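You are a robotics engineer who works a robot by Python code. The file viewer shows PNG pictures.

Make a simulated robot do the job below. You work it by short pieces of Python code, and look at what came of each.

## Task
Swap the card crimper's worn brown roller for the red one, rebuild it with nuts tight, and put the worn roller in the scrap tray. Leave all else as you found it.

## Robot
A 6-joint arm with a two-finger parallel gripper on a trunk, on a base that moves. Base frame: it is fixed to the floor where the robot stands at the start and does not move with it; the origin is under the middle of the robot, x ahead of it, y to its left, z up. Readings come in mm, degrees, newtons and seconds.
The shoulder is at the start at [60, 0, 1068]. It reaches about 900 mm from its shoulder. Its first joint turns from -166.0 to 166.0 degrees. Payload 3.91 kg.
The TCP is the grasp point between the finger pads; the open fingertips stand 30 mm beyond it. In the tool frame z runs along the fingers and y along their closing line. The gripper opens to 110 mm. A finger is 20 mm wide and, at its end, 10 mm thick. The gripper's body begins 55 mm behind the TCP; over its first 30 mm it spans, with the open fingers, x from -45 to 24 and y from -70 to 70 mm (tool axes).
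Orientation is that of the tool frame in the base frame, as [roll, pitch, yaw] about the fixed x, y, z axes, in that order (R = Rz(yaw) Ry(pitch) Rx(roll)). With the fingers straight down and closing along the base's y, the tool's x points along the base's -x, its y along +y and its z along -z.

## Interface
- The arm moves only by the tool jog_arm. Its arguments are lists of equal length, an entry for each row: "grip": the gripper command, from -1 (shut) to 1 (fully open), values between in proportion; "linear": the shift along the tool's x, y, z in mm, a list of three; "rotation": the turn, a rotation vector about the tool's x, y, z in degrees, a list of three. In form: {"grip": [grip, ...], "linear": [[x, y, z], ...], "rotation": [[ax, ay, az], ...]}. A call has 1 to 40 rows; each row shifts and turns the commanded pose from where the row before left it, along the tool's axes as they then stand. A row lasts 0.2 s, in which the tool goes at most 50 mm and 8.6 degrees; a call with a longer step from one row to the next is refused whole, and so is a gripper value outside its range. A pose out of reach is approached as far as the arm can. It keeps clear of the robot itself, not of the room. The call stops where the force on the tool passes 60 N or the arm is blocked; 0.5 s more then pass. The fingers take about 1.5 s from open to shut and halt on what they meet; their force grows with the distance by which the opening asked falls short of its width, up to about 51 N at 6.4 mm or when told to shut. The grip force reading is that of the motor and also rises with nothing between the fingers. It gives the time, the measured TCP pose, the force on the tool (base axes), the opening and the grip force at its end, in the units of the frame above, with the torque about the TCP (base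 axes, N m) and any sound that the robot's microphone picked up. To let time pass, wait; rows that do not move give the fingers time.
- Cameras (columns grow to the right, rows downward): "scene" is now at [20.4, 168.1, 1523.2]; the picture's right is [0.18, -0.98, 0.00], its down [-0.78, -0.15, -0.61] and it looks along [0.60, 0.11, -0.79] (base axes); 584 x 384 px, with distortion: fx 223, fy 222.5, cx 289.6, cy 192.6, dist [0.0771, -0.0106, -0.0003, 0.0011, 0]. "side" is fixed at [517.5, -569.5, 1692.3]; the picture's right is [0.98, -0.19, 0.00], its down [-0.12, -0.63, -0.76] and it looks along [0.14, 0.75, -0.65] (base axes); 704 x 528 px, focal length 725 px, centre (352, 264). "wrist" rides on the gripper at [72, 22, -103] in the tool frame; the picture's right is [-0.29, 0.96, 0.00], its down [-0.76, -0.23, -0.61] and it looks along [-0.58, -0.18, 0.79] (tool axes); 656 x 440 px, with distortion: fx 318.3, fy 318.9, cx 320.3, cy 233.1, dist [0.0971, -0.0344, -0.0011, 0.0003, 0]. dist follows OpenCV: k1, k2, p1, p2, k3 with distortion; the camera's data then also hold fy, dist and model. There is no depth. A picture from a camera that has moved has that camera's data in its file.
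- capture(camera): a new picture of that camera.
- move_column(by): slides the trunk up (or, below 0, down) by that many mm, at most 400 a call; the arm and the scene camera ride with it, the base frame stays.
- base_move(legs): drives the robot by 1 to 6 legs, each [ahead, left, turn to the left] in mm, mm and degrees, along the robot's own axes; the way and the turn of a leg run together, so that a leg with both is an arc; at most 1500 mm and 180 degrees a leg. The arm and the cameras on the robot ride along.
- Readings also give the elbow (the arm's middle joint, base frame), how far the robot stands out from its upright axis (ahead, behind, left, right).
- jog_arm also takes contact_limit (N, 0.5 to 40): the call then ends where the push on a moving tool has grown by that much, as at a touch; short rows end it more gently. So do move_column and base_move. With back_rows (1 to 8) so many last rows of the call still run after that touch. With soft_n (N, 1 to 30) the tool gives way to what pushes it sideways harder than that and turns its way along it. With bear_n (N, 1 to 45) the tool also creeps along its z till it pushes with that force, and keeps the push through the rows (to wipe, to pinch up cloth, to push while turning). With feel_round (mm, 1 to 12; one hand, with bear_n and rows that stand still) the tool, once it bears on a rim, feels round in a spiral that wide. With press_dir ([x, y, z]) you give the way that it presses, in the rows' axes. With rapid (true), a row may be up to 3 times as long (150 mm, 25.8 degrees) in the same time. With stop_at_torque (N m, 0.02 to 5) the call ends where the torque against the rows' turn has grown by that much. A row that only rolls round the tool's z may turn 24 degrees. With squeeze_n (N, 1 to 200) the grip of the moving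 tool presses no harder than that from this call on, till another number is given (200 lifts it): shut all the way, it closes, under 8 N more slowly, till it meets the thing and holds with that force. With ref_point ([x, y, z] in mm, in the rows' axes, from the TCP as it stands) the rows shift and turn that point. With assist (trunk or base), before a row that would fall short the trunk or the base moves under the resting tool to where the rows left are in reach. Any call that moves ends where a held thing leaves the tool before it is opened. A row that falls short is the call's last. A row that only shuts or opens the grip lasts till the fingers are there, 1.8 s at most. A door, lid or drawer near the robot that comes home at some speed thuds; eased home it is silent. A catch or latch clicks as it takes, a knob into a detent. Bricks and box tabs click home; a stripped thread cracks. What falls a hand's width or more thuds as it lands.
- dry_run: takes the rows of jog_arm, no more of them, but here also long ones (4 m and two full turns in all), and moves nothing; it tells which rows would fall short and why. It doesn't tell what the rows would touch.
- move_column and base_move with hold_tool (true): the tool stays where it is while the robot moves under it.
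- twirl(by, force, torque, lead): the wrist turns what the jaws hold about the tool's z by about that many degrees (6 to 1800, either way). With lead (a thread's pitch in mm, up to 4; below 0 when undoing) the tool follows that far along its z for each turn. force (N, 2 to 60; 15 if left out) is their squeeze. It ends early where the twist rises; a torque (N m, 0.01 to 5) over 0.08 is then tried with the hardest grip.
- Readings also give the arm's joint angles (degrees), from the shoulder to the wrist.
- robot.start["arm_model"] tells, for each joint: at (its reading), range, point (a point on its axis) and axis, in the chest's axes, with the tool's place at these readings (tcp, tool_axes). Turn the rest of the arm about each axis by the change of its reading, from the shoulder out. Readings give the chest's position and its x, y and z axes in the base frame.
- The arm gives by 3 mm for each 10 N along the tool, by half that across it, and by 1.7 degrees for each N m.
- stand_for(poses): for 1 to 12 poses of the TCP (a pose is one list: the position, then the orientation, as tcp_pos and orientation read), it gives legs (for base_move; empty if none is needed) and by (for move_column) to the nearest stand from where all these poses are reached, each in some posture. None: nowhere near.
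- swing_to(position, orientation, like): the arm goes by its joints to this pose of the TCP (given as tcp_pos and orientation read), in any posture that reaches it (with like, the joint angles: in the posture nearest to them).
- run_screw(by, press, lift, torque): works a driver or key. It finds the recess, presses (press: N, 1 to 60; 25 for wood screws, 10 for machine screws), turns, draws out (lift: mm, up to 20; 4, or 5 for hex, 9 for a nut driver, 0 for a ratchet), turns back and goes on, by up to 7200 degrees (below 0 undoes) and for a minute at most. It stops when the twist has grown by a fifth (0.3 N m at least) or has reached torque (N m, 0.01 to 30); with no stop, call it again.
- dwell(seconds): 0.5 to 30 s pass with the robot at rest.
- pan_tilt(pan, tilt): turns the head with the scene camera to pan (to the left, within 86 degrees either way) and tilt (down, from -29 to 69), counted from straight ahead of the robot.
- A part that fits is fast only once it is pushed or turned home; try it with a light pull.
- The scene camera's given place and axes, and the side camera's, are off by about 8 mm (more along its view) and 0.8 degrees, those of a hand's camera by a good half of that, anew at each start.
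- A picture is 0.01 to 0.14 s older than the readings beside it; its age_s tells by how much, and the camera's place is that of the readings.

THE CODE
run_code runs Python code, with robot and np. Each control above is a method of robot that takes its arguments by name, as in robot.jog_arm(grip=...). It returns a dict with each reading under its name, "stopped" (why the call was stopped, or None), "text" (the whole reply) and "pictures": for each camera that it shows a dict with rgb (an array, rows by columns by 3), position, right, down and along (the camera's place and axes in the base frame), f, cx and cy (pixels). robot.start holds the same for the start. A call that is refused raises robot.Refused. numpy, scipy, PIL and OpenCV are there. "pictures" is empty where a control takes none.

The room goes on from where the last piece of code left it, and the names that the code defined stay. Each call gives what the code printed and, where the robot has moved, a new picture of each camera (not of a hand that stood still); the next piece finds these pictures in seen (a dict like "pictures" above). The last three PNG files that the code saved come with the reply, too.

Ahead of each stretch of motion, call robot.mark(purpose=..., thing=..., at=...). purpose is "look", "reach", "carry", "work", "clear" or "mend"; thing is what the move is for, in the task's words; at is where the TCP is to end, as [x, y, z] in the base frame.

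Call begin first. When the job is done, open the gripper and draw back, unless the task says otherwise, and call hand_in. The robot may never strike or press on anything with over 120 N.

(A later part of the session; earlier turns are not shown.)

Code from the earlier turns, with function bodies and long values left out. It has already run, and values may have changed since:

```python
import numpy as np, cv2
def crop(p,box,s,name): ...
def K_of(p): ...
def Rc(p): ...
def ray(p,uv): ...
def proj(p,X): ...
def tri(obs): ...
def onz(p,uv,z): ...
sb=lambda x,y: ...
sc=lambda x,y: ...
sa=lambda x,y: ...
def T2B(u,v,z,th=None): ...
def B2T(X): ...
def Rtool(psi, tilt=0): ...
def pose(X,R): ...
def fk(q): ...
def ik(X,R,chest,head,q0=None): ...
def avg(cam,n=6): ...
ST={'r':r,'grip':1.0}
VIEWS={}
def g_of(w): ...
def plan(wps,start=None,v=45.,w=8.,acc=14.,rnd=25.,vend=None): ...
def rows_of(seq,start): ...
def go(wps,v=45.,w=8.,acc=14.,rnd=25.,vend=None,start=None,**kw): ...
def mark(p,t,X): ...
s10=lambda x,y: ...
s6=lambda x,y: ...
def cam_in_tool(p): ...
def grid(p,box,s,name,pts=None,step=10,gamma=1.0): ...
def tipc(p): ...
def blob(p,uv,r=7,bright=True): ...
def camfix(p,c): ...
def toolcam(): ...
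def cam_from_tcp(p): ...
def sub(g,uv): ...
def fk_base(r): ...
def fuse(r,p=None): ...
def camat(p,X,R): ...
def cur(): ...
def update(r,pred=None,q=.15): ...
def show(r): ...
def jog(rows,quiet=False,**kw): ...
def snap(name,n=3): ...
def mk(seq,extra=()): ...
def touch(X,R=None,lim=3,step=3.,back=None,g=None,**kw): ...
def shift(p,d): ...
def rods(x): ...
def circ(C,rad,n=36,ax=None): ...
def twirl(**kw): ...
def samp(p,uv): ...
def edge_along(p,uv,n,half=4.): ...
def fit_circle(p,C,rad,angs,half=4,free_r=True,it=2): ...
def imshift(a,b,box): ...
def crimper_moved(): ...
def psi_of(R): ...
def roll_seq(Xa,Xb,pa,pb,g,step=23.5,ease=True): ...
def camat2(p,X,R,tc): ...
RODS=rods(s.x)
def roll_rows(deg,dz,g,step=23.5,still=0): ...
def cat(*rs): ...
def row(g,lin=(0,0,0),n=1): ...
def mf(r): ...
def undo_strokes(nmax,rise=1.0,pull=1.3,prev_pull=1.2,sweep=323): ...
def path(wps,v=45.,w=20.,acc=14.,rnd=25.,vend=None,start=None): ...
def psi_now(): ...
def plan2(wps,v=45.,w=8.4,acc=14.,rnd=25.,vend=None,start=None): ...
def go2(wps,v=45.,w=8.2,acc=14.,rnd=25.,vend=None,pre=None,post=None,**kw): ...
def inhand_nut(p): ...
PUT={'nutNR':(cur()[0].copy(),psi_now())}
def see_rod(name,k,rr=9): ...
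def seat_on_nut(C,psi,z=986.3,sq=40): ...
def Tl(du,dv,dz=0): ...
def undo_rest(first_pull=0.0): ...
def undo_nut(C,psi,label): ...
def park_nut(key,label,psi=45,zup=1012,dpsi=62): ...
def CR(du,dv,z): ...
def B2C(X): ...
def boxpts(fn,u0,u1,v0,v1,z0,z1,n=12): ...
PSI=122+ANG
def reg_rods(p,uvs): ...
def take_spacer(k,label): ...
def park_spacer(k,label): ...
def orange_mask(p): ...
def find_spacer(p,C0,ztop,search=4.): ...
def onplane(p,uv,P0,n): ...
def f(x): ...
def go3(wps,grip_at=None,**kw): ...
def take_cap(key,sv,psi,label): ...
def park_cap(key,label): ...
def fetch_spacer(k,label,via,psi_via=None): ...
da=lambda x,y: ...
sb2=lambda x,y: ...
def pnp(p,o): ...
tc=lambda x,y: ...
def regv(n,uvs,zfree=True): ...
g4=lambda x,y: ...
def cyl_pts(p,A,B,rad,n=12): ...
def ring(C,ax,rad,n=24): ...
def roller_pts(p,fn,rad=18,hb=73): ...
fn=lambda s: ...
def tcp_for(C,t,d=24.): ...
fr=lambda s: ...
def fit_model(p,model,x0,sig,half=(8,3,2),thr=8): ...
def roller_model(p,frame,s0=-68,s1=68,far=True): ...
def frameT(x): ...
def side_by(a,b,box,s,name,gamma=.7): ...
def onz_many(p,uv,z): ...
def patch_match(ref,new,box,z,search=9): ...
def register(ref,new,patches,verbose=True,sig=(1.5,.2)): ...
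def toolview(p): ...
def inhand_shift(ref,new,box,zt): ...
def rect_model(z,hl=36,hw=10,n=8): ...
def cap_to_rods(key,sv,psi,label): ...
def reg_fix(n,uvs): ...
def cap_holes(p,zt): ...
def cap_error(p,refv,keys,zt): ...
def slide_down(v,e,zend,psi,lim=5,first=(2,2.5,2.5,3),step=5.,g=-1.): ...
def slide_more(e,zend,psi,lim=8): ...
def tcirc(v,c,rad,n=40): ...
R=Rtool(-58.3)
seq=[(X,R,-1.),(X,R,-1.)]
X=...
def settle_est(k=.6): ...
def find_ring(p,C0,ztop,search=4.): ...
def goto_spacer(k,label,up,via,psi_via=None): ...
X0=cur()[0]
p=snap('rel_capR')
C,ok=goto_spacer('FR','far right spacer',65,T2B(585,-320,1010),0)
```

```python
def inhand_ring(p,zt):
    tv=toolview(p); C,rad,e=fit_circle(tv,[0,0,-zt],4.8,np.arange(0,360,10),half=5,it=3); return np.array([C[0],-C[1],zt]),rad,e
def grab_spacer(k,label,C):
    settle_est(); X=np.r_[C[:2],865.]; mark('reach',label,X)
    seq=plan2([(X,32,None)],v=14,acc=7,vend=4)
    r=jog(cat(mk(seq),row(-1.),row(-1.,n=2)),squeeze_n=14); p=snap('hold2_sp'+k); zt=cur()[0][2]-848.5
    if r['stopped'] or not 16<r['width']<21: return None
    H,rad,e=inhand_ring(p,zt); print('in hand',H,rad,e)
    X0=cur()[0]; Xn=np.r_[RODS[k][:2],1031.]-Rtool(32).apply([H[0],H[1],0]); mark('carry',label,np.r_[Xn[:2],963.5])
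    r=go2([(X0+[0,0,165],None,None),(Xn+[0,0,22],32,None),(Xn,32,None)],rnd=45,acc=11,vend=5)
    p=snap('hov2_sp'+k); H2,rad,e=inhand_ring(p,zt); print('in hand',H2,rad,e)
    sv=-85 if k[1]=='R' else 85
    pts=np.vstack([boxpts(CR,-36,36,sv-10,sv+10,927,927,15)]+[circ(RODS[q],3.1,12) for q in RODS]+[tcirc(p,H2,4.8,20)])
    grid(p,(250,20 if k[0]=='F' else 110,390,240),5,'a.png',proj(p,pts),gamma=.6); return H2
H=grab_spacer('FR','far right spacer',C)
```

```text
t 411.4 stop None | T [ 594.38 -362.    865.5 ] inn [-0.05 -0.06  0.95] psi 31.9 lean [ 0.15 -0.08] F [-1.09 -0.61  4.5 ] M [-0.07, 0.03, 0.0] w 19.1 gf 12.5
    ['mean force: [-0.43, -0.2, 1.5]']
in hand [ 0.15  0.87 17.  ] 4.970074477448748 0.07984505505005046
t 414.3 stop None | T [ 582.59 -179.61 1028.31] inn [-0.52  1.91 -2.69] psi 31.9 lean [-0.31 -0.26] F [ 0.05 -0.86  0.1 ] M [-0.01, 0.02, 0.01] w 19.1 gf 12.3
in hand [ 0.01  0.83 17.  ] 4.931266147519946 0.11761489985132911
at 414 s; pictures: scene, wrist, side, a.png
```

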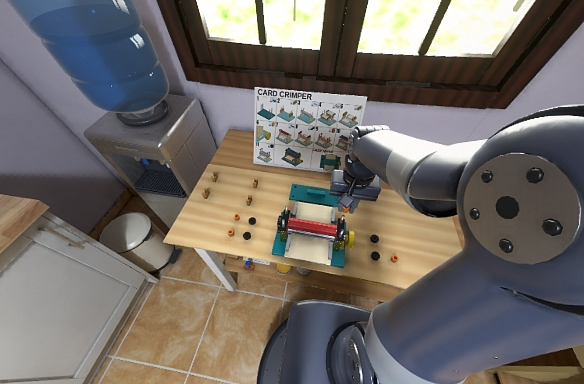

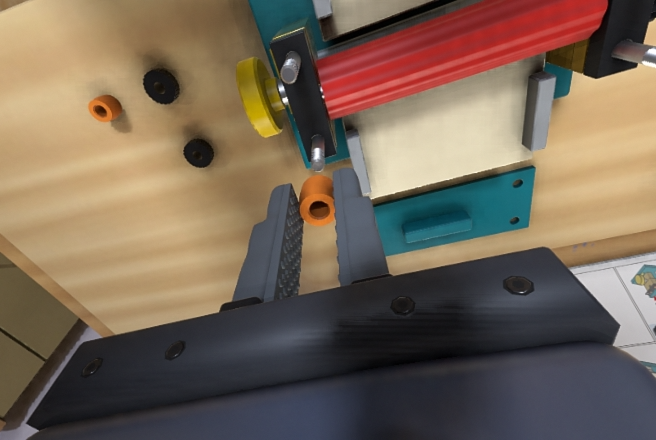

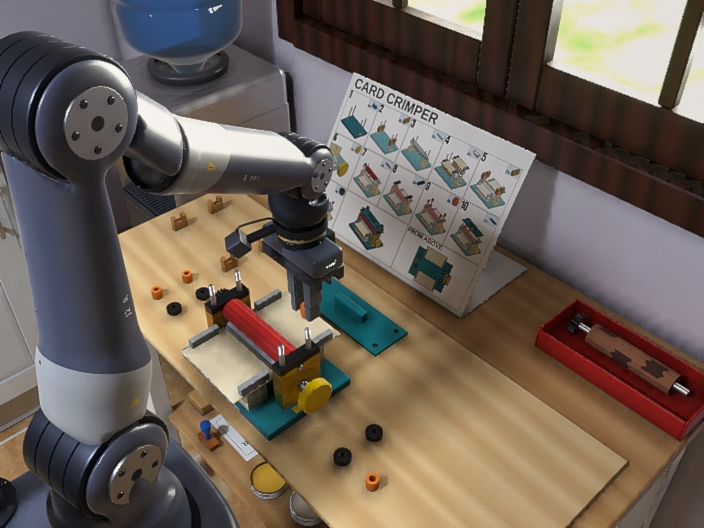

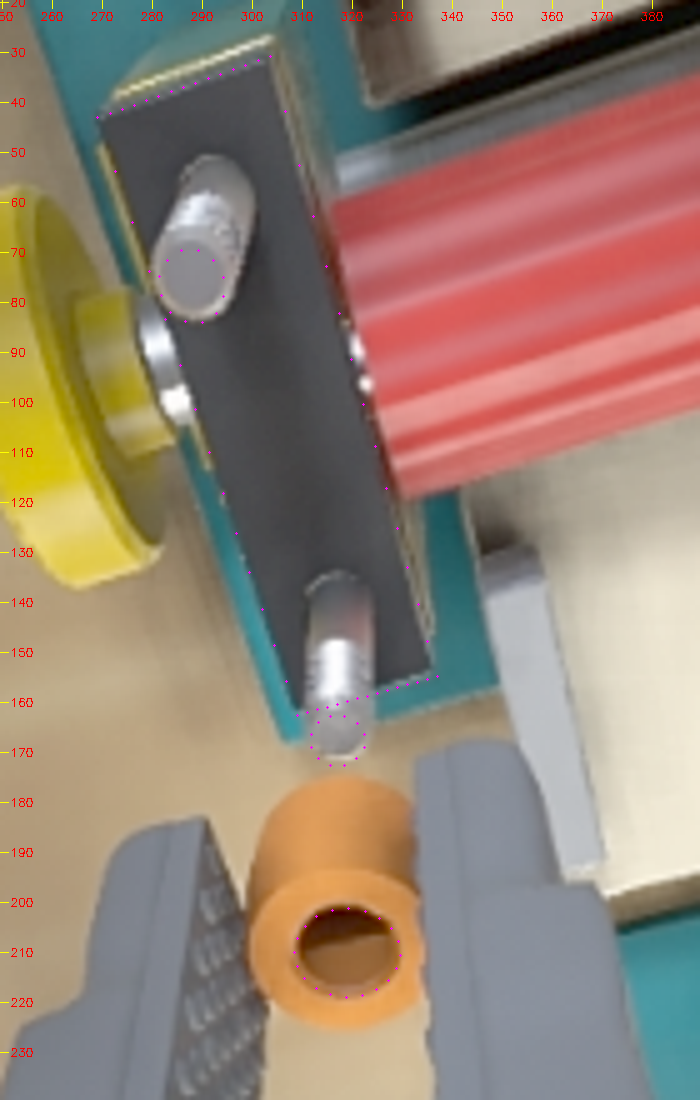

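```python
p=VIEWS['hov2_spFR']
def ring_bottom(p,zt):
    tv=toolview(p); C,rad,e=fit_circle(tv,[0,0,-zt],8.9,np.arange(115,246,5),half=4,free_r=False,it=3); return np.array([C[0],-C[1],zt]),rad,e
def ring_top(p,zt):
    tv=toolview(p); C,rad,e=fit_circle(tv,[0,0,-zt],8.9,np.arange(-50,91,5),half=4,free_r=False,it=3); return np.array([C[0],-C[1],zt]),rad,e
print(ring_bottom(p,37),ring_top(p,17))
for n in('hold_spFR','hold_spNR','hold_spFL','hold_spNL','put_spFR'):
    q=VIEWS[n]; zt=q['X'][2]-848.5; print(n,inhand_ring(q,zt)[0],ring_bottom(q,zt+20)[0],ring_top(q,zt)[0])
HV=regv('hov2_spFR',[(RODS['NR'],(287.8,75.4)),(RODS['FR'],(317.3,166.2))]); print(B2T(HV['X']))
```

```text
(array([-1.15,  0.16, 37.  ]), 8.9, 0.058187578626153424) (array([ 0.51,  0.33, 17.  ]), 8.9, 0.18709665180705315)
hold_spFR [ 1.14  0.67 16.86] [ 0.    0.12 36.86] [ 1.53  0.41 16.86]
hold_spNR [ 0.83  0.91 18.  ] [-0.41  0.11 38.  ] [ 1.26  0.36 18.  ]
hold_spFL [-1.74  0.39 18.48] [-2.78 -0.1  38.48] [-0.88 -0.67 18.48]
hold_spNL [ 1.87  0.6  15.47] [ 0.73  0.14 35.47] [ 2.3   0.41 15.47]
put_spFR [ 1.05  0.29 17.18] [-0.04 -0.33 37.18] [ 1.48  0.16 17.18]
hov2_spFR [ 0.47 -0.23  0.45] [ 0.01 -0.02 -0.04] 0.17353289911090997
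[ 583.06 -179.84 1028.76]
at 414 s; pictures: none, as the robot has not moved
```

```python
ZT=827.3
def spacer_inhand(p,zgrip):
    zb=zgrip-ZT; b=ring_bottom(p,zb)[0]; t=ring_top(p,zb-18)[0]; h=inhand_ring(p,zb-18)[0]
    print('bottom',b,'top',t,'hole',h); H=.5*b+.25*t+.25*h; H[2]=zb; return H
H=spacer_inhand(p,VIEWS['hold2_spFR']['X'][2]); print(H)
def auto_patches(ref,k):
    sv=-85 if k[1]=='R' else 85; sg=np.sign(sv); L=[]
    cands=[(CR(-36,sv,928),16,928),(CR(36,sv,928),0,928),(RODS['N'+k[1]] if k[0]=='F' else None,13,965.25)]
    for X,h,z in cands:
        if X is None or h==0: continue
        c=proj(ref,X)[0].round().astype(int); L.append(((c[0]-h-4,c[1]-h,c[0]+h+4,c[1]+h),z))
    return L
def lower_to_tip(k,HV,H,gap=3.,psi=32):
    inn=T2B(*ST['inn']) if ST.get('inn') is not None else 0
    ST['est']=(HV['X']-.5*inn,cur()[1])
    X=RODS[k]-Rtool(psi).apply(H)+[0,0,gap]
    return go2([(X,psi,None)],v=9,acc=5,vend=3)
r=lower_to_tip('FR',HV,H)
p=snap('hov3_spFR')
PAT={'FR':[((275,62,302,90),965.25),((262,20,312,52),928),((315,15,345,48),895),((340,122,365,150),903),((140,65,182,108),840),((230,50,268,140),878)]}
v=register(HV,p,PAT['FR'][:5]); E=RODS['FR']-(v['X']+v['R'].apply(H)); print(B2T(E),B2T(v['X']))
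grid(v,(250,20,390,240),5,'a.png',proj(v,np.vstack([circ(RODS[q],3.1,12) for q in RODS])),gamma=.6)
```

```text
bottom [-1.71 -0.03 38.2 ] top [ 1.9  -0.88 20.2 ] hole [-1.99  0.21 20.2 ]
[-0.88 -0.18 38.2 ]
t 415.6 stop None | T [ 582.09 -180.21 1006.03] inn [ 0.04  0.49 -0.79] psi 32.0 lean [0.06 0.16] F [ 0.08 -0.05 -0.6 ] M [0.01, 0.0, -0.03] w 19.1 gf 12.5
reg [ 0.86 -0.26  0.16] [0.12 0.61 0.09] cc [0.72, 0.88, 0.97, 0.96, 0.98] res 0.5148524492048523
[-0.62 -0.4  -2.73] [ 582.96 -180.47 1006.19]
at 416 s; pictures: scene, wrist, side, a.png
```

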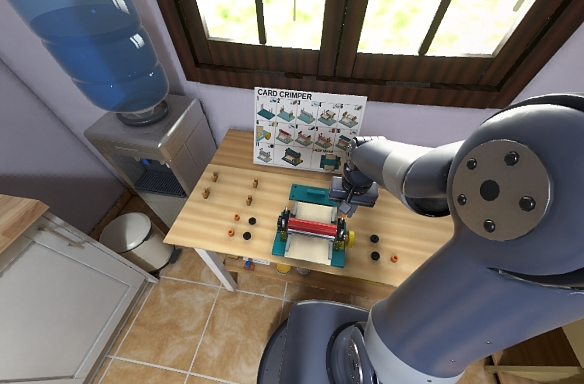

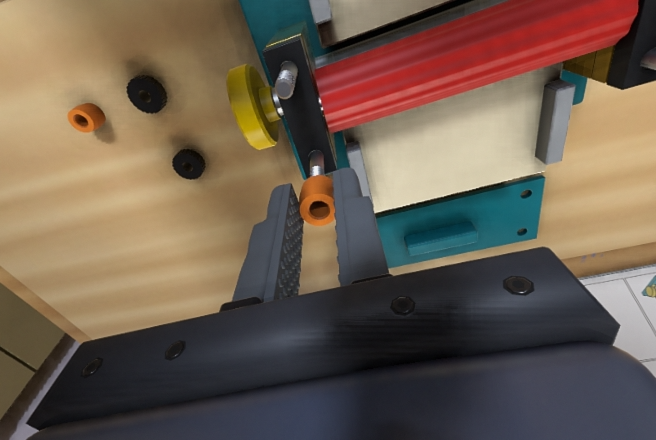

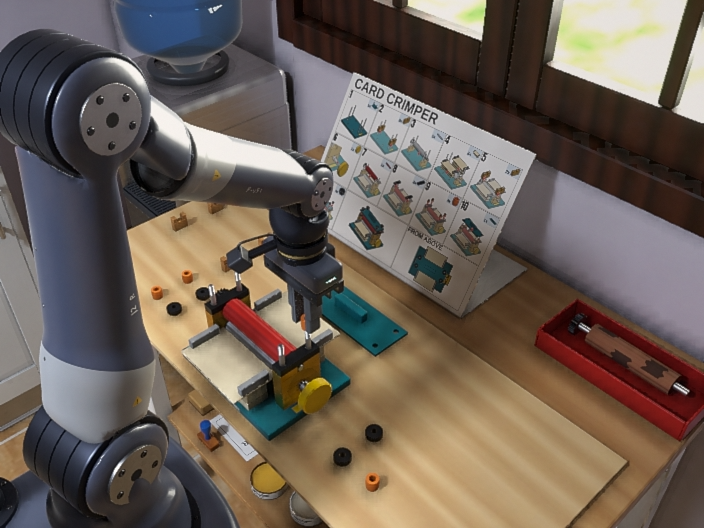

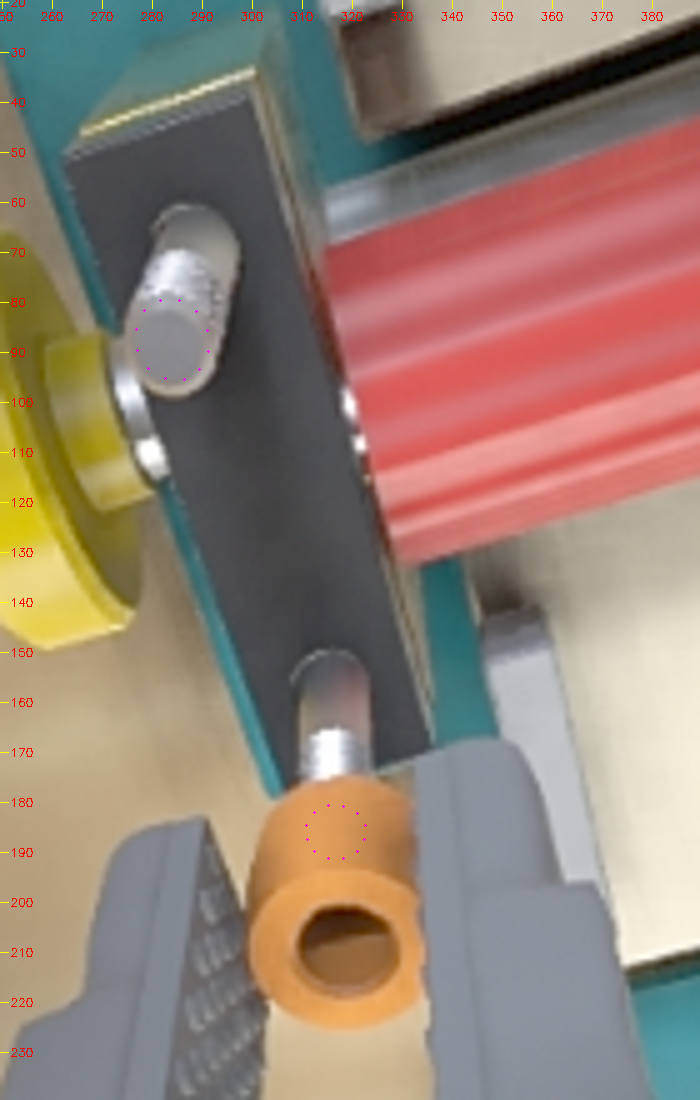

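```python
H=np.array([-1.8,.05,38.2])
r=jog(cat(row(-1.,Tl(-1.1,-.6,-.5)),row(-1.,n=1)),quiet=True)
p=snap('hov4_spFR'); v=register(HV,p,PAT['FR'][:5]); E=RODS['FR']-(v['X']+v['R'].apply(H)); print(B2T(E),B2T(v['X']))
r=jog(row(-1.,n=3),bear_n=5,feel_round=1.5); print(r['text'])
p=snap('seat_spFR'); grid(p,(250,130,400,280),5,'a.png',None,gamma=.6)
```

```text
reg [ 1.36 -0.05  0.31] [0.1  0.54 0.09] cc [0.7, 0.89, 0.96, 0.95, 0.98] res 0.5409559059082483
[-1.09 -0.07 -2.59] [ 582.48 -181.02 1006.05]
t 425.6 stop stopped in row 3: it sank and bears again, or is held from two sides; the commanded pose is now the measured one | T [ 580.75 -178.53  966.12] inn None psi 32.0 lean [ 0.13 -0.17] F [-0.44 -2.79  1.7 ] M [-0.06, -0.04, -0.01] w 19.1 gf 12.4
    ['mean force: [-1.01, -1.01, 1.93]', 'the tool went since the first touch: [-0.9, 0.5, -0.2]', 'stopped in row 3: it sank and bears again, or is held from two sides; the commanded pose is now the measured one']
time_s: 425.6
tcp_pos: [587.0, 157.0, 965.9]
orientation: [-179.8, 0.2, -148.0]
ft_force: [1.1, -2.6, 1.7]
mean force: [-1.01, -1.01, 1.93]
moment: [-0.06, -0.04, -0.01]
width: 19.1
grasp_force: 12.4
joint angles: [-11.8, 21.4, 0.0, 110.5, -0.4, 48.0, 11.9]
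elbow: [420.4, -3.7, 1420.0]
joints allow a turn about the tool's z of: [160.0, -180.0]
the tool went since the first touch: [-0.9, 0.5, -0.2]
trunk travel left (down, up): [-508.0, 82.0]
robot x, y, heading: [292.7, -106.3, 31.7]
stands out: [441.0, 296.0, 296.0, 296.0]
chest position: [293.4, -108.1, 1069.1]
chest axes: [[0.8496, 0.5275, -0.0003], [-0.5275, 0.8496, -0.0003], [0.0001, 0.0005, 1.0]]
head pan, tilt: [10.6, 52.4]
stopped in row 3: it sank and bears again, or is held from two sides; the commanded pose is now the measured one
at 426 s; pictures: scene, wrist, side, a.png
```

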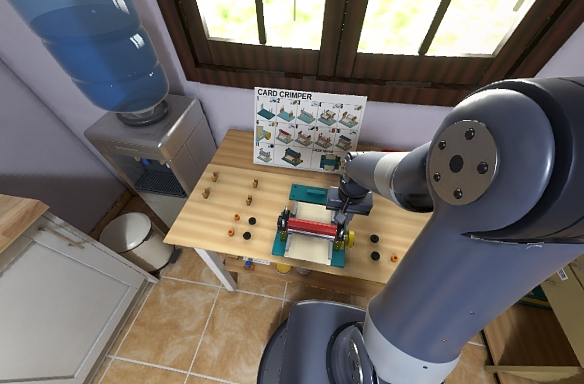

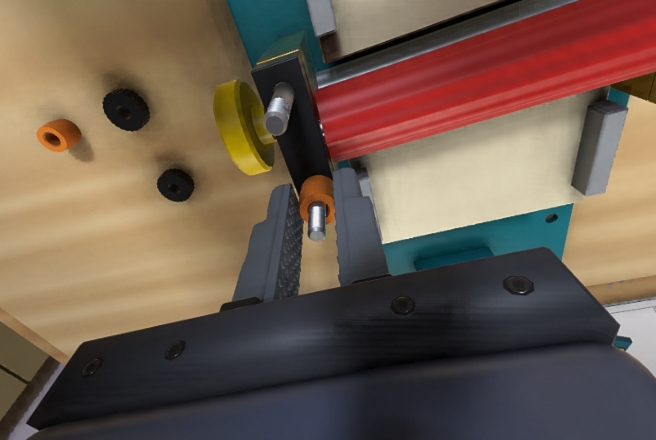

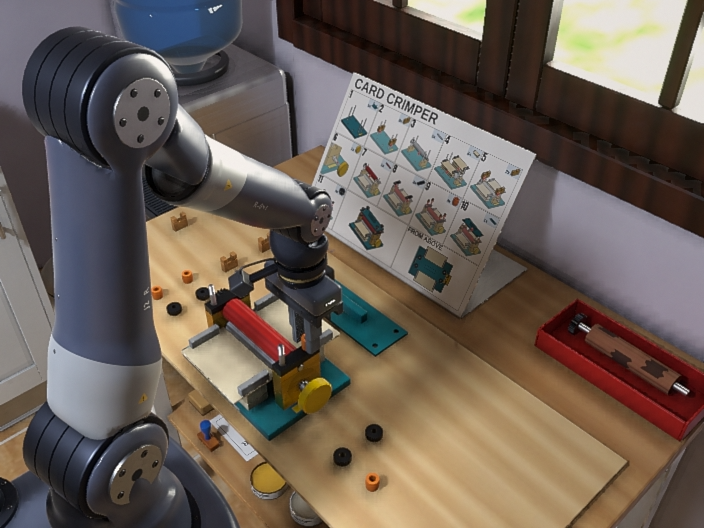

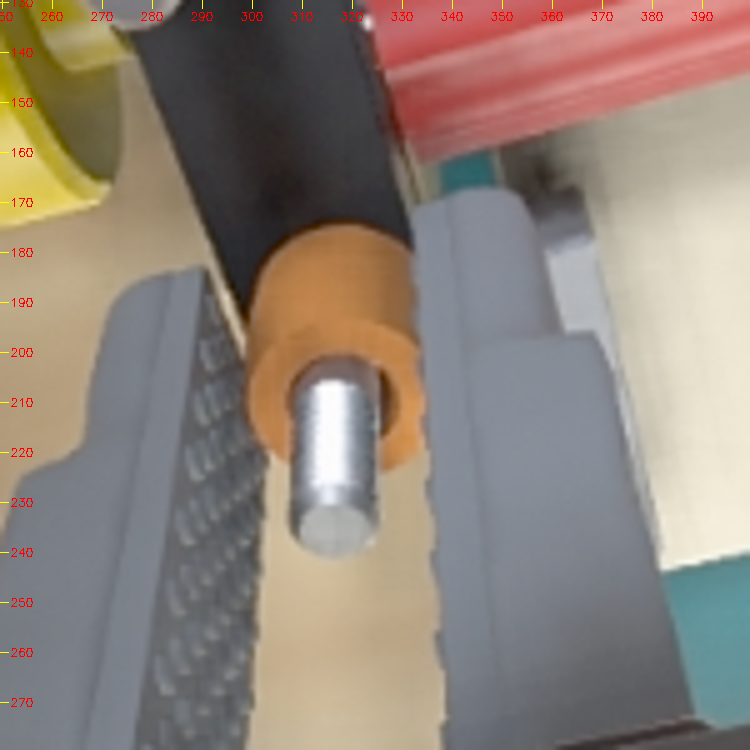

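```python
def release_up(label,w=31):
    mark('clear',label,cur()[0]+[0,0,55]); return jog(row(g_of(w)),quiet=True)
def find_ring(p,C0,ztop,search=4.):
    C,rad,e,sc_=find_spacer(p,C0,ztop,search)
    C,rad,e=fit_circle(p,C,9,np.arange(-100,101,5),half=2.5); return C,rad,e,sc_
def goto_spacer(k,label,up,via,psi_via=None):
    X0=cur()[0]; Xp,ps=PUT['sp'+k]; mark('reach',label,Xp)
    r=go2([(X0+[0,0,up],None,None),(via,psi_via,None),(Xp+[0,0,90],32,None),(Xp+[0,0,30],32,None)],rnd=35,vend=6)
    p=snap('pick_sp'+k); C,rad,e,sc_=find_ring(p,Xp,ZT+18,5); print('spacer',B2T(C),B2T(Xp),rad,e,sc_)
    grid(p,(240,110,400,250),4,'b.png',proj(p,circ(C,9)),gamma=.7)
    return C,(abs(rad-9)<.5 and e<.2 and sc_>4 and 27<r['width']<40)
def spacer_inhand(p,zgrip):
    zb=zgrip-ZT; tv=toolview(p); h=inhand_ring(p,zb-18)[0]
    b,_,e=fit_circle(tv,[h[0],-h[1],-zb],8.9,np.arange(115,246,5),half=3,free_r=False); b=np.array([b[0],-b[1],zb])
    print('bottom',b,'hole',h); H=.6*b+.4*h; H[2]=zb; return H
def grab_spacer(k,label,C):
    settle_est(); X=np.r_[C[:2],865.]; mark('reach',label,X)
    seq=plan2([(X,32,None)],v=14,acc=7,vend=4)
    r=jog(cat(mk(seq),row(-1.),row(-1.,n=2)),squeeze_n=14); p=snap('hold2_sp'+k); zg=cur()[0][2]
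    if r['stopped'] or not 16<r['width']<21: return None
    H=spacer_inhand(p,zg)
    X0=cur()[0]; Xn=np.r_[RODS[k][:2],1032.]-Rtool(32).apply([H[0],H[1],0]); mark('carry',label,np.r_[Xn[:2],966])
    r=go2([(X0+[0,0,165],None,None),(Xn+[0,0,22],32,None),(Xn,32,None)],rnd=45,acc=11,vend=5)
    p=snap('hov2_sp'+k); H=spacer_inhand(p,zg)
    pts=np.vstack([circ(RODS[q],3.1,12) for q in RODS])
    grid(p,(270,20 if k[0]=='F' else 120,370,240),7 if k[0]=='N' else 5,'a.png',proj(p,pts),gamma=.6); return H
release_up('far right spacer')
C,ok=goto_spacer('NR','near right spacer',58,T2B(545,-325,1012))
if ok: H=grab_spacer('NR','near right spacer',C)
```

```text
t 429.4 stop None | T [ 535.92 -365.2   897.49] inn [ 0.05 -2.75  0.98] psi 31.9 lean [-0.04  0.23] F [ 0.57  0.35 -0.2 ] M [0.04, 0.0, 0.01] w 30.8 gf 0.1
spacer [ 537.72 -363.39  845.3 ] [ 535.87 -362.45  866.5 ] 8.955951485418606 0.03836489481067229 11.614594236711545
t 432.2 stop None | T [ 537.55 -363.61  864.09] inn [-0.33 -0.4  -1.7 ] psi 32.0 lean [-0.03 -0.1 ] F [-0.03  0.14  1.1 ] M [0.0, 0.0, 0.02] w 18.7 gf 13.1
    ['mean force: [-0.3, -0.26, 1.16]']
bottom [-0.58 -0.22 36.79] hole [-0.96  0.06 18.79]
t 435.1 stop None | T [ 533.59 -180.36 1033.3 ] inn [-0.67  0.01  1.56] psi 32.0 lean [0.05 0.14] F [ 0.13 -0.55  0.8 ] M [0.04, 0.03, 0.0] w 18.7 gf 13.2
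bottom [-0.58 -0.15 36.79] hole [-1.14 -0.11 18.79]
at 435 s; pictures: scene, wrist, side, b.png, a.png
```

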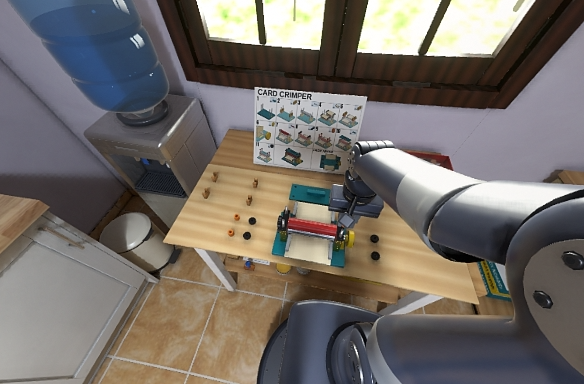

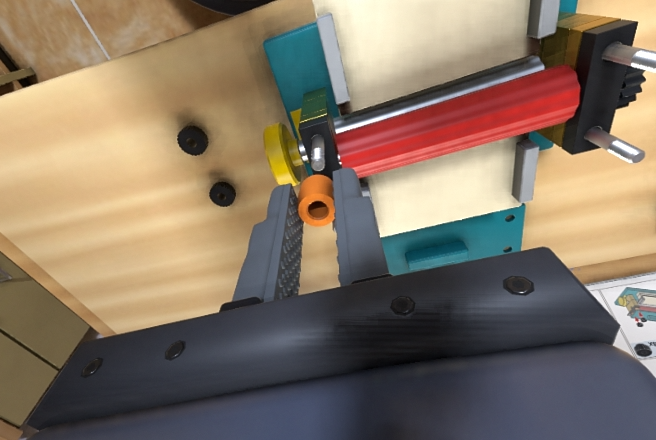

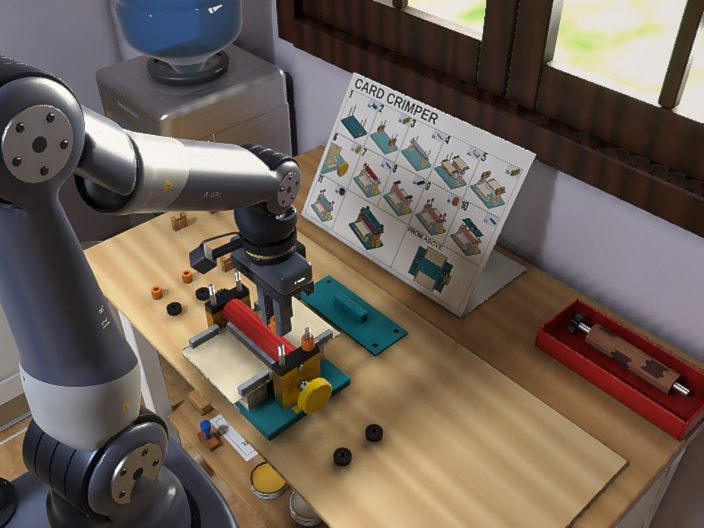

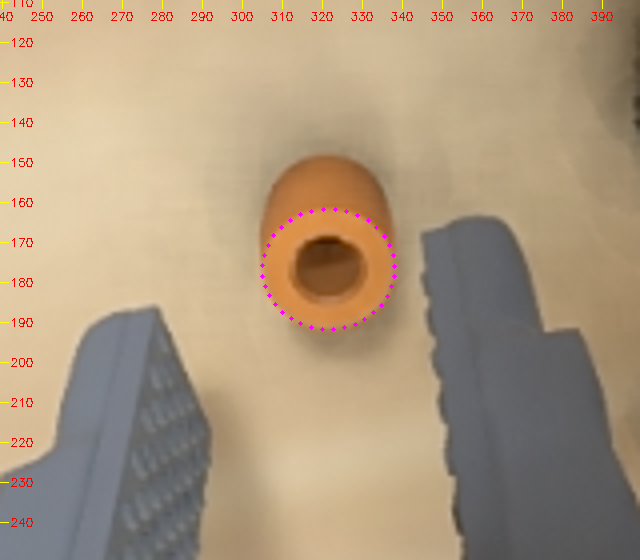

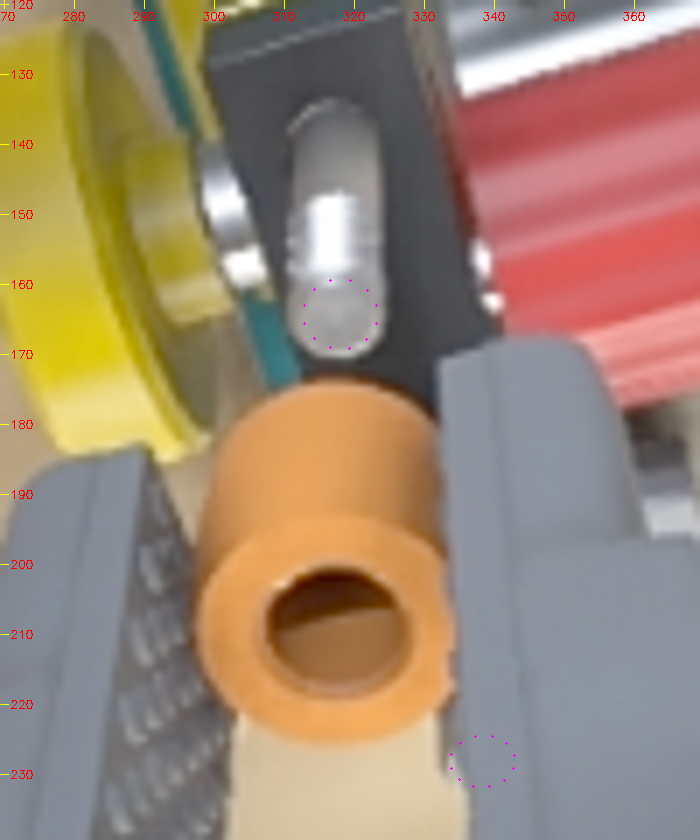

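```python
def seat_spacer(k,HV,H,pats):
    r=lower_to_tip(k,HV,H)
    p=snap('hov3_sp'+k); v=register(HV,p,pats); E=RODS[k]-(v['X']+v['R'].apply(H)); print('E',B2T(E),B2T(v['X']))
    if np.linalg.norm(E[:2])>2.5: return False
    zs=928+H[2]
    r=slide_down(v,E*.85,zs-4,32,lim=5,first=(1.2,2,2.5,3,3.5,3.5,3.5))
    for i in range(2):
        if cur()[0][2]<zs+2.5: break
        print('caught at',cur()[0][2]-H[2]); return False
    p=snap('seat_sp'+k); grid(p,(250,130,400,280),4,'c.png',None,gamma=.6); return True
HV=regv('hov2_spNR',[(RODS['NR'],(317.6,164.3))])
ok=seat_spacer('NR',HV,H,[((297,112,335,135),928),((255,28,285,60),842.6),((328,85,356,112),903),((175,122,210,158),840),((590,15,640,45),928),((622,142,648,168),965.25)]); print(ok)
```

```text
hov2_spNR [0.11 0.23 0.02] [0.01 0.   0.  ] 0.02386542753623644
t 436.3 stop None | T [ 534.27 -180.84 1004.87] inn [ 0.39 -0.99 -0.33] psi 32.0 lean [0.04 0.11] F [ 0.46  0.54 -0.2 ] M [0.01, 0.01, 0.03] w 18.7 gf 13.5
reg [ 0.66 -0.27  0.62] [0.05 0.1  0.03] cc [0.83, 0.97, 0.97, 0.98, 0.4, 0.31] res 0.4292362083322701
E [-0.84  0.63 -3.46] [ 534.92 -181.11 1005.5 ]
t 439.8 stop stopped in row 15: the force on the tool changed by as much as was asked; the commanded pose now lies on the row's line, as far along as the tool got | T [ 533.39 -180.43  963.74] inn None psi 32.1 lean [ 0.13 -0.29] F [2.1  0.34 2.6 ] M [0.05, 0.0, 0.0] w 18.7 gf 12.7
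    ["stopped in row 15: the force on the tool changed by as much as was asked; the commanded pose now lies on the row's line, as far along as the tool got"]
True
at 440 s; pictures: scene, wrist, side, c.png
```

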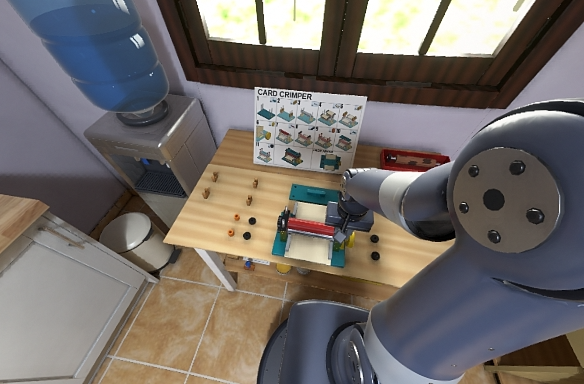

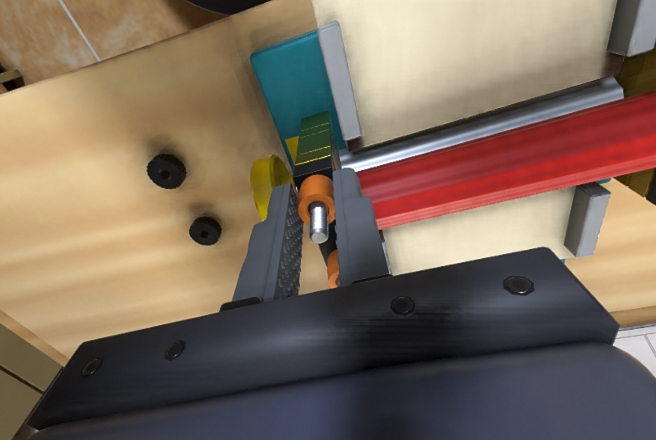

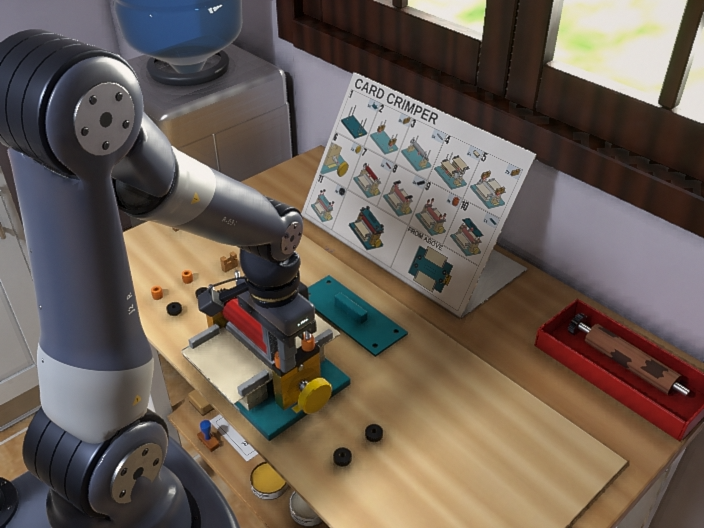

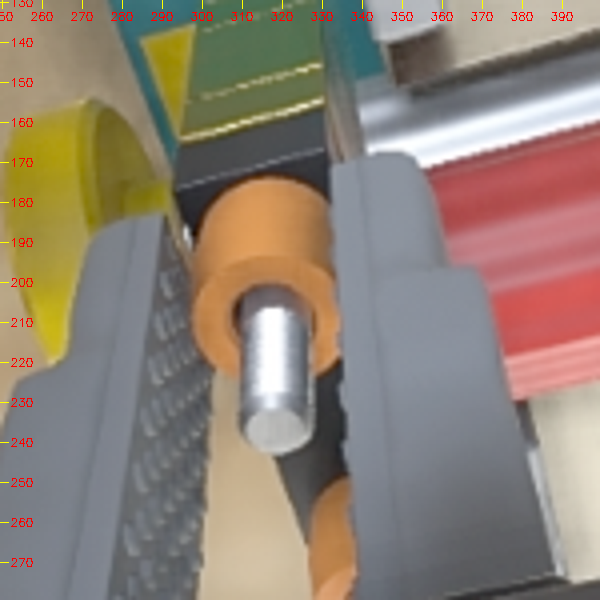

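```python
release_up('near right spacer')
C,ok=goto_spacer('FL','far left spacer',66,T2B(578,140,1022))
if ok: H=grab_spacer('FL','far left spacer',C)
```

```text
t 443.8 stop None | T [586.91 172.64 896.08] inn [ 0.95  0.04 -1.  ] psi 32.0 lean [0.02 0.15] F [-0.65 -0.66  0.7 ] M [-0.02, -0.03, 0.01] w 30.9 gf 0.0
spacer [588.01 172.08 845.3 ] [586.04 172.6  866.98] 8.925874105524043 0.03010494743443637 11.076520606133805
t 446.5 stop None | T [588.16 172.35 865.37] inn [0.3  0.54 0.71] psi 32.0 lean [-0.12 -0.13] F [ 0.2  -0.24  0.1 ] M [-0.01, 0.02, 0.05] w 18.9 gf 12.2
    ['mean force: [-0.62, 0.19, 0.22]']
bottom [-0.06  0.05 38.07] hole [-0.14 -0.02 20.07]
t 449.3 stop None | T [ 582.46  -10.77 1031.59] inn [-1.22 -0.03 -0.49] psi 32.0 lean [-0.18 -0.2 ] F [ 0.35 -0.57  1.2 ] M [0.0, -0.03, 0.0] w 18.9 gf 13.0
bottom [-0.09  0.05 38.07] hole [-0.33  0.16 20.07]
at 449 s; pictures: scene, wrist, side, b.png, a.png
```

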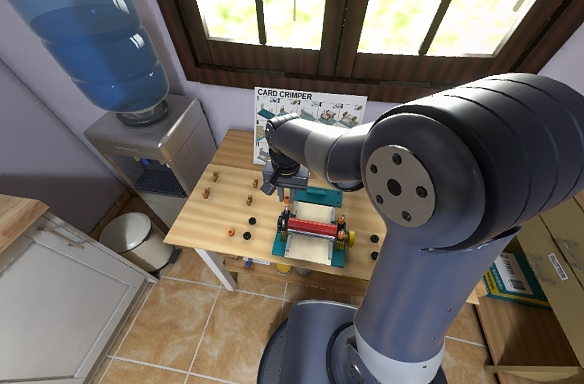

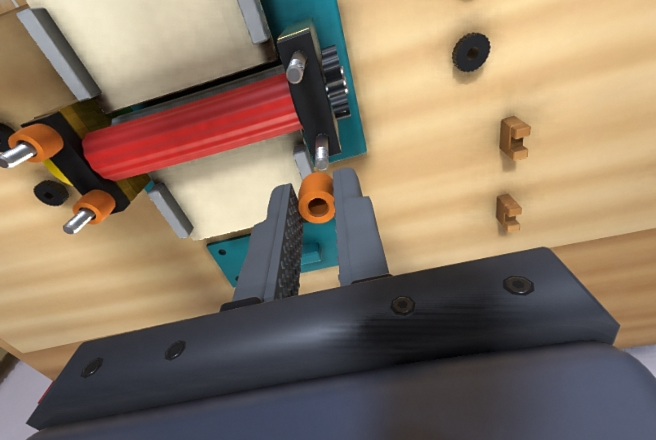

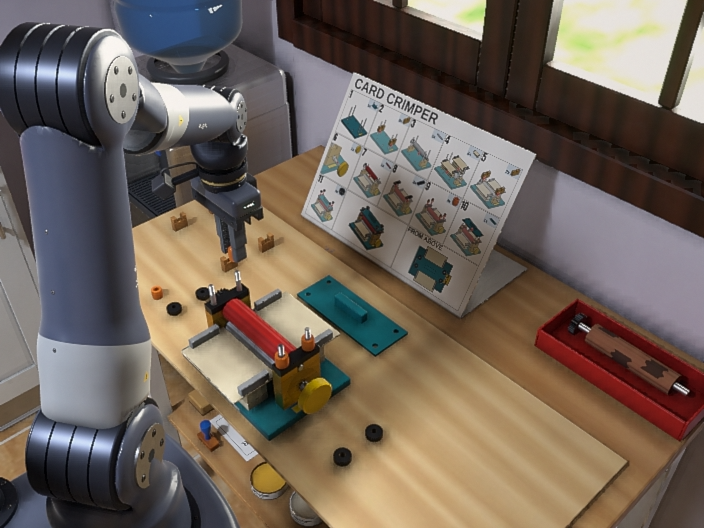

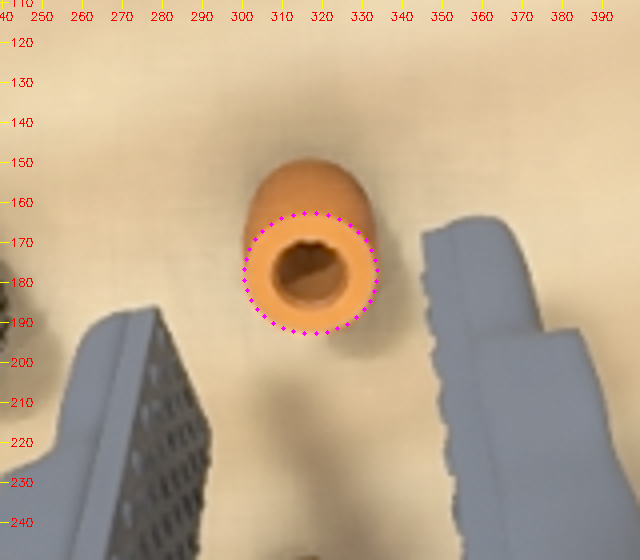

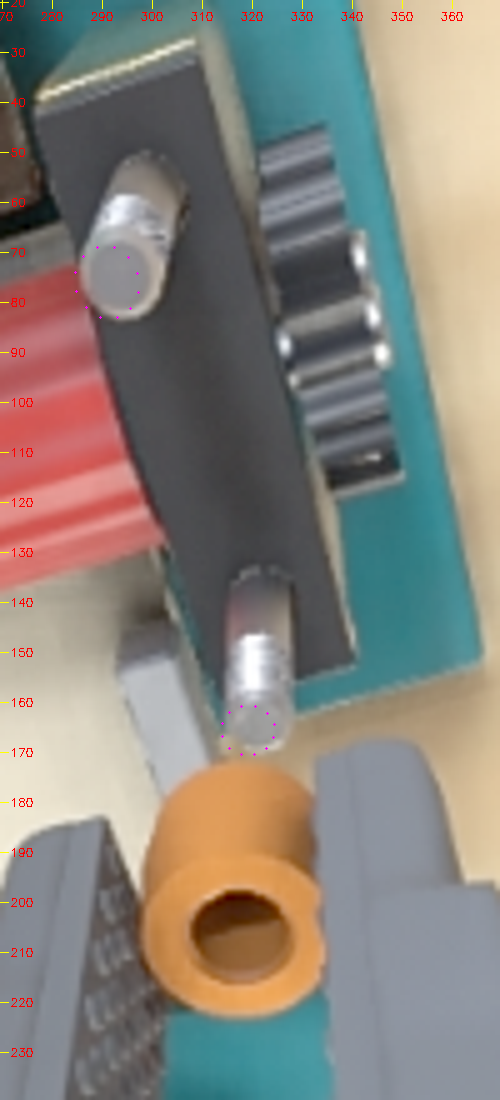

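```python
HV=regv('hov2_spFL',[(RODS['NL'],(293.6,75.2)),(RODS['FL'],(321.2,164.3))])
ok=seat_spacer('FL',HV,H,[((272,22,315,48),928),((282,62,305,88),965.25),((243,20,274,50),903),((350,138,375,162),842.6),((450,28,494,74),840),((318,40,355,120),925),((60,210,90,238),965.25)]); print(ok)
if ok:
    release_up('far left spacer')
    C,ok=goto_spacer('NL','near left spacer',58,T2B(535,140,1012))
    if ok: H=grab_spacer('NL','near left spacer',C)
```

```text
hov2_spFL [-0.14 -1.21  0.83] [-0.02 -0.02  0.  ] 0.2617064269627747
t 450.7 stop None | T [ 583.26  -10.77 1006.35] inn [-0.25  0.07  0.07] psi 32.0 lean [0.06 0.12] F [-0.17  0.11  0.  ] M [0.03, 0.0, 0.02] w 18.9 gf 12.5
reg [0.21 0.07 0.55] [ 0.24  0.02 -0.05] cc [0.95, 0.92, 0.94, 0.95, 0.98, 0.93, 0.88] res 0.20723946525060913
E [-0.2  -0.33 -3.58] [ 583.47  -10.7  1006.9 ]
t 453.9 stop stopped in row 14: the force on the tool changed by as much as was asked; the commanded pose now lies on the row's line, as far along as the tool got | T [583.09 -10.77 967.07] inn None psi 32.0 lean [0.18 0.25] F [-1.17 -0.92  1.6 ] M [0.03, 0.03, 0.0] w 18.9 gf 12.7
    ["stopped in row 14: the force on the tool changed by as much as was asked; the commanded pose now lies on the row's line, as far along as the tool got"]
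True
t 457.1 stop None | T [524.58 172.56 893.8 ] inn [-1.    1.33 -0.21] psi 31.9 lean [-0.01 -0.07] F [-0.37  0.35  0.6 ] M [-0.02, 0.06, -0.01] w 30.9 gf 0.0
spacer [525.84 171.58 845.3 ] [525.39 171.48 863.97] 9.036324834580325 0.05133454100613921 11.397212077140345
t 459.9 stop None | T [526.26 171.51 864.44] inn [ 0.86 -0.14 -1.13] psi 32.0 lean [-0.07 -0.03] F [-0.58  0.01  2.1 ] M [-0.03, 0.0, 0.02] w 18.9 gf 13.0
    ['mean force: [0.01, -0.52, 2.14]']
bottom [ 0.46  0.05 37.14] hole [ 0.35  0.01 19.14]
t 462.6 stop None | T [ 535.39  -10.87 1031.75] inn [-0.62 -0.36 -0.31] psi 31.9 lean [-0.17 -0.09] F [-0.07 -0.31  0.3 ] M [0.02, -0.02, 0.02] w 18.9 gf 12.7
bottom [ 0.51  0.09 37.14] hole [ 0.2   0.22 19.14]
at 463 s; pictures: scene, wrist, side, c.png, b.png, a.png
```

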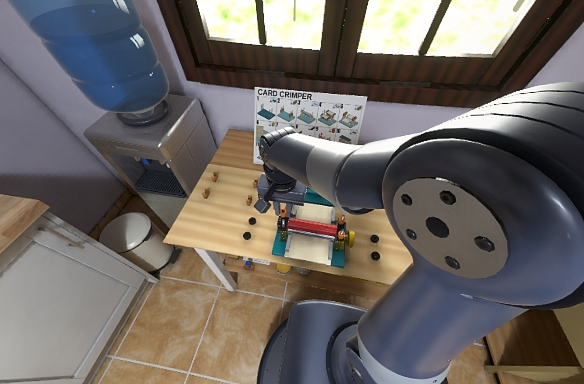

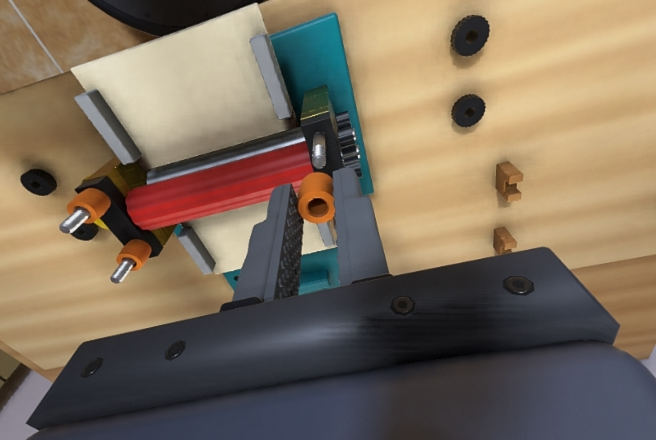

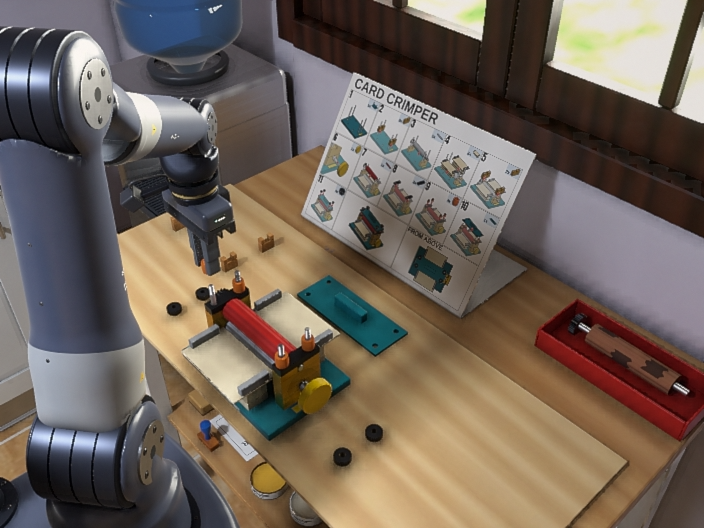

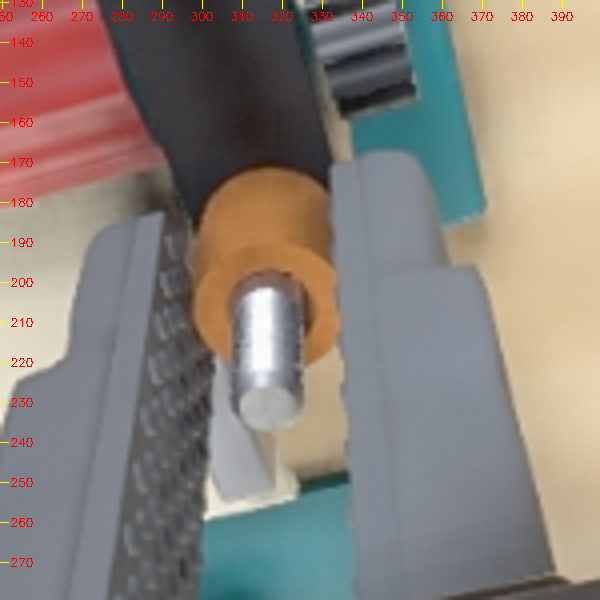

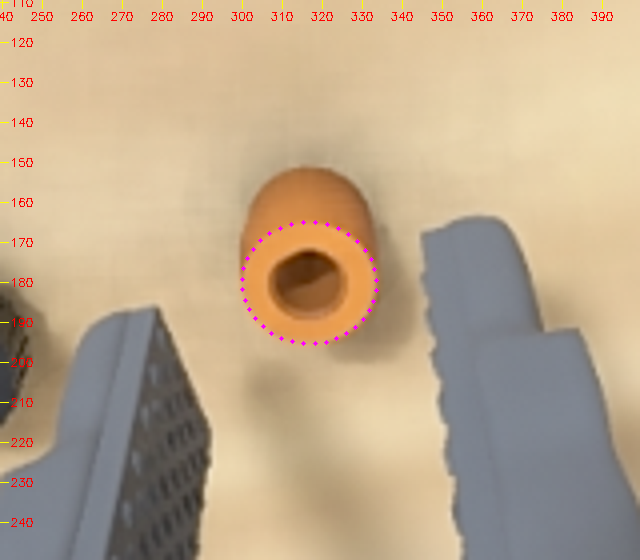

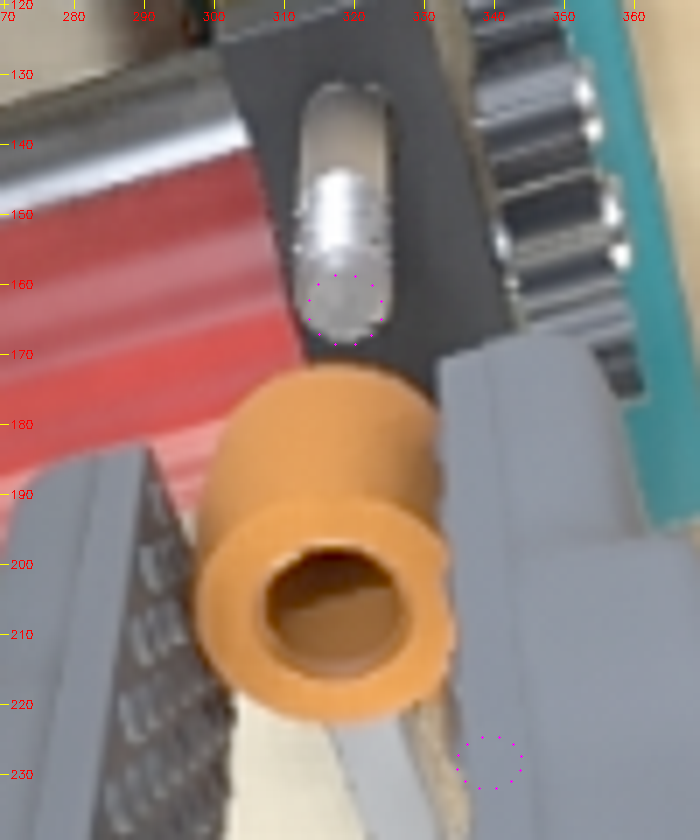

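```python
HV=regv('hov2_spNL',[(RODS['NL'],(318.5,162.2))])
ok=seat_spacer('NL',HV,H,[((296,108,334,132),928),((268,95,298,125),903),((320,5,348,32),842.6),((447,88,490,130),840),((52,208,85,240),965.25),((104,262,132,288),965.25)]); print(ok)
if ok:
    release_up('near left spacer',32)
    X0=cur()[0]; Xp,ps=PUT['plate']; mark('reach','top plate',Xp)
    r=go2([(X0+[0,0,62],None,None),(T2B(725,-88,1015),100,None),(Xp+[0,0,100],PSI,None),(Xp+[0,0,32],PSI,None)],rnd=40,vend=6)
    p=snap('pick_plate'); ref=VIEWS['put_plate']
    v=register(ref,p,[((268,122,325,160),852),((158,3,200,28),834),((222,170,262,215),834),((375,100,410,200),834)]); print(B2T(v['X']),B2T(ref['X']))
    side_by(ref,p,(120,0,480,300),2.2,'a.png')
```

```text
hov2_spNL [ 0.75 -0.06  0.34] [ 0.01 -0.02 -0.  ] 0.07246001189403728
t 463.9 stop None | T [ 535.17  -10.38 1005.8 ] inn [-1.42  0.59  0.82] psi 32.0 lean [ 0.13 -0.01] F [-0.27  0.52  0.7 ] M [-0.02, 0.01, 0.03] w 18.9 gf 13.0
reg [ 0.52 -0.52  1.07] [-0.02  0.03 -0.1 ] cc [0.86, 0.93, 0.98, 0.98, 0.66, 0.91] res 0.5769043155727189
E [ 0.13  0.23 -4.48] [ 535.69  -10.9  1006.88]
t 467.3 stop stopped in row 15: the force on the tool changed by as much as was asked; the commanded pose now lies on the row's line, as far along as the tool got | T [534.08 -10.64 965.84] inn None psi 31.9 lean [0.4  0.07] F [ 1.88  0.36 -0.9 ] M [0.04, -0.01, 0.01] w 18.9 gf 12.4
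    ["stopped in row 15: the force on the tool changed by as much as was asked; the commanded pose now lies on the row's line, as far along as the tool got"]
True
t 472.2 stop None | T [743.77 -91.99 895.33] inn [ 0.5   3.16 -2.92] psi 121.8 lean [-0.2  -0.12] F [0.55 0.13 0.6 ] M [0.01, -0.03, 0.01] w 31.9 gf 0.0
reg [ 1.56 -0.23 -1.03] [-0.12 -0.05 -3.92] cc [0.77, 0.18, 0.63, 0.35] res 3.8290377165764085
[745.34 -92.23 894.31] [743.3  -95.06 866.69]
at 472 s; pictures: scene, wrist, side, c.png, a.png
```

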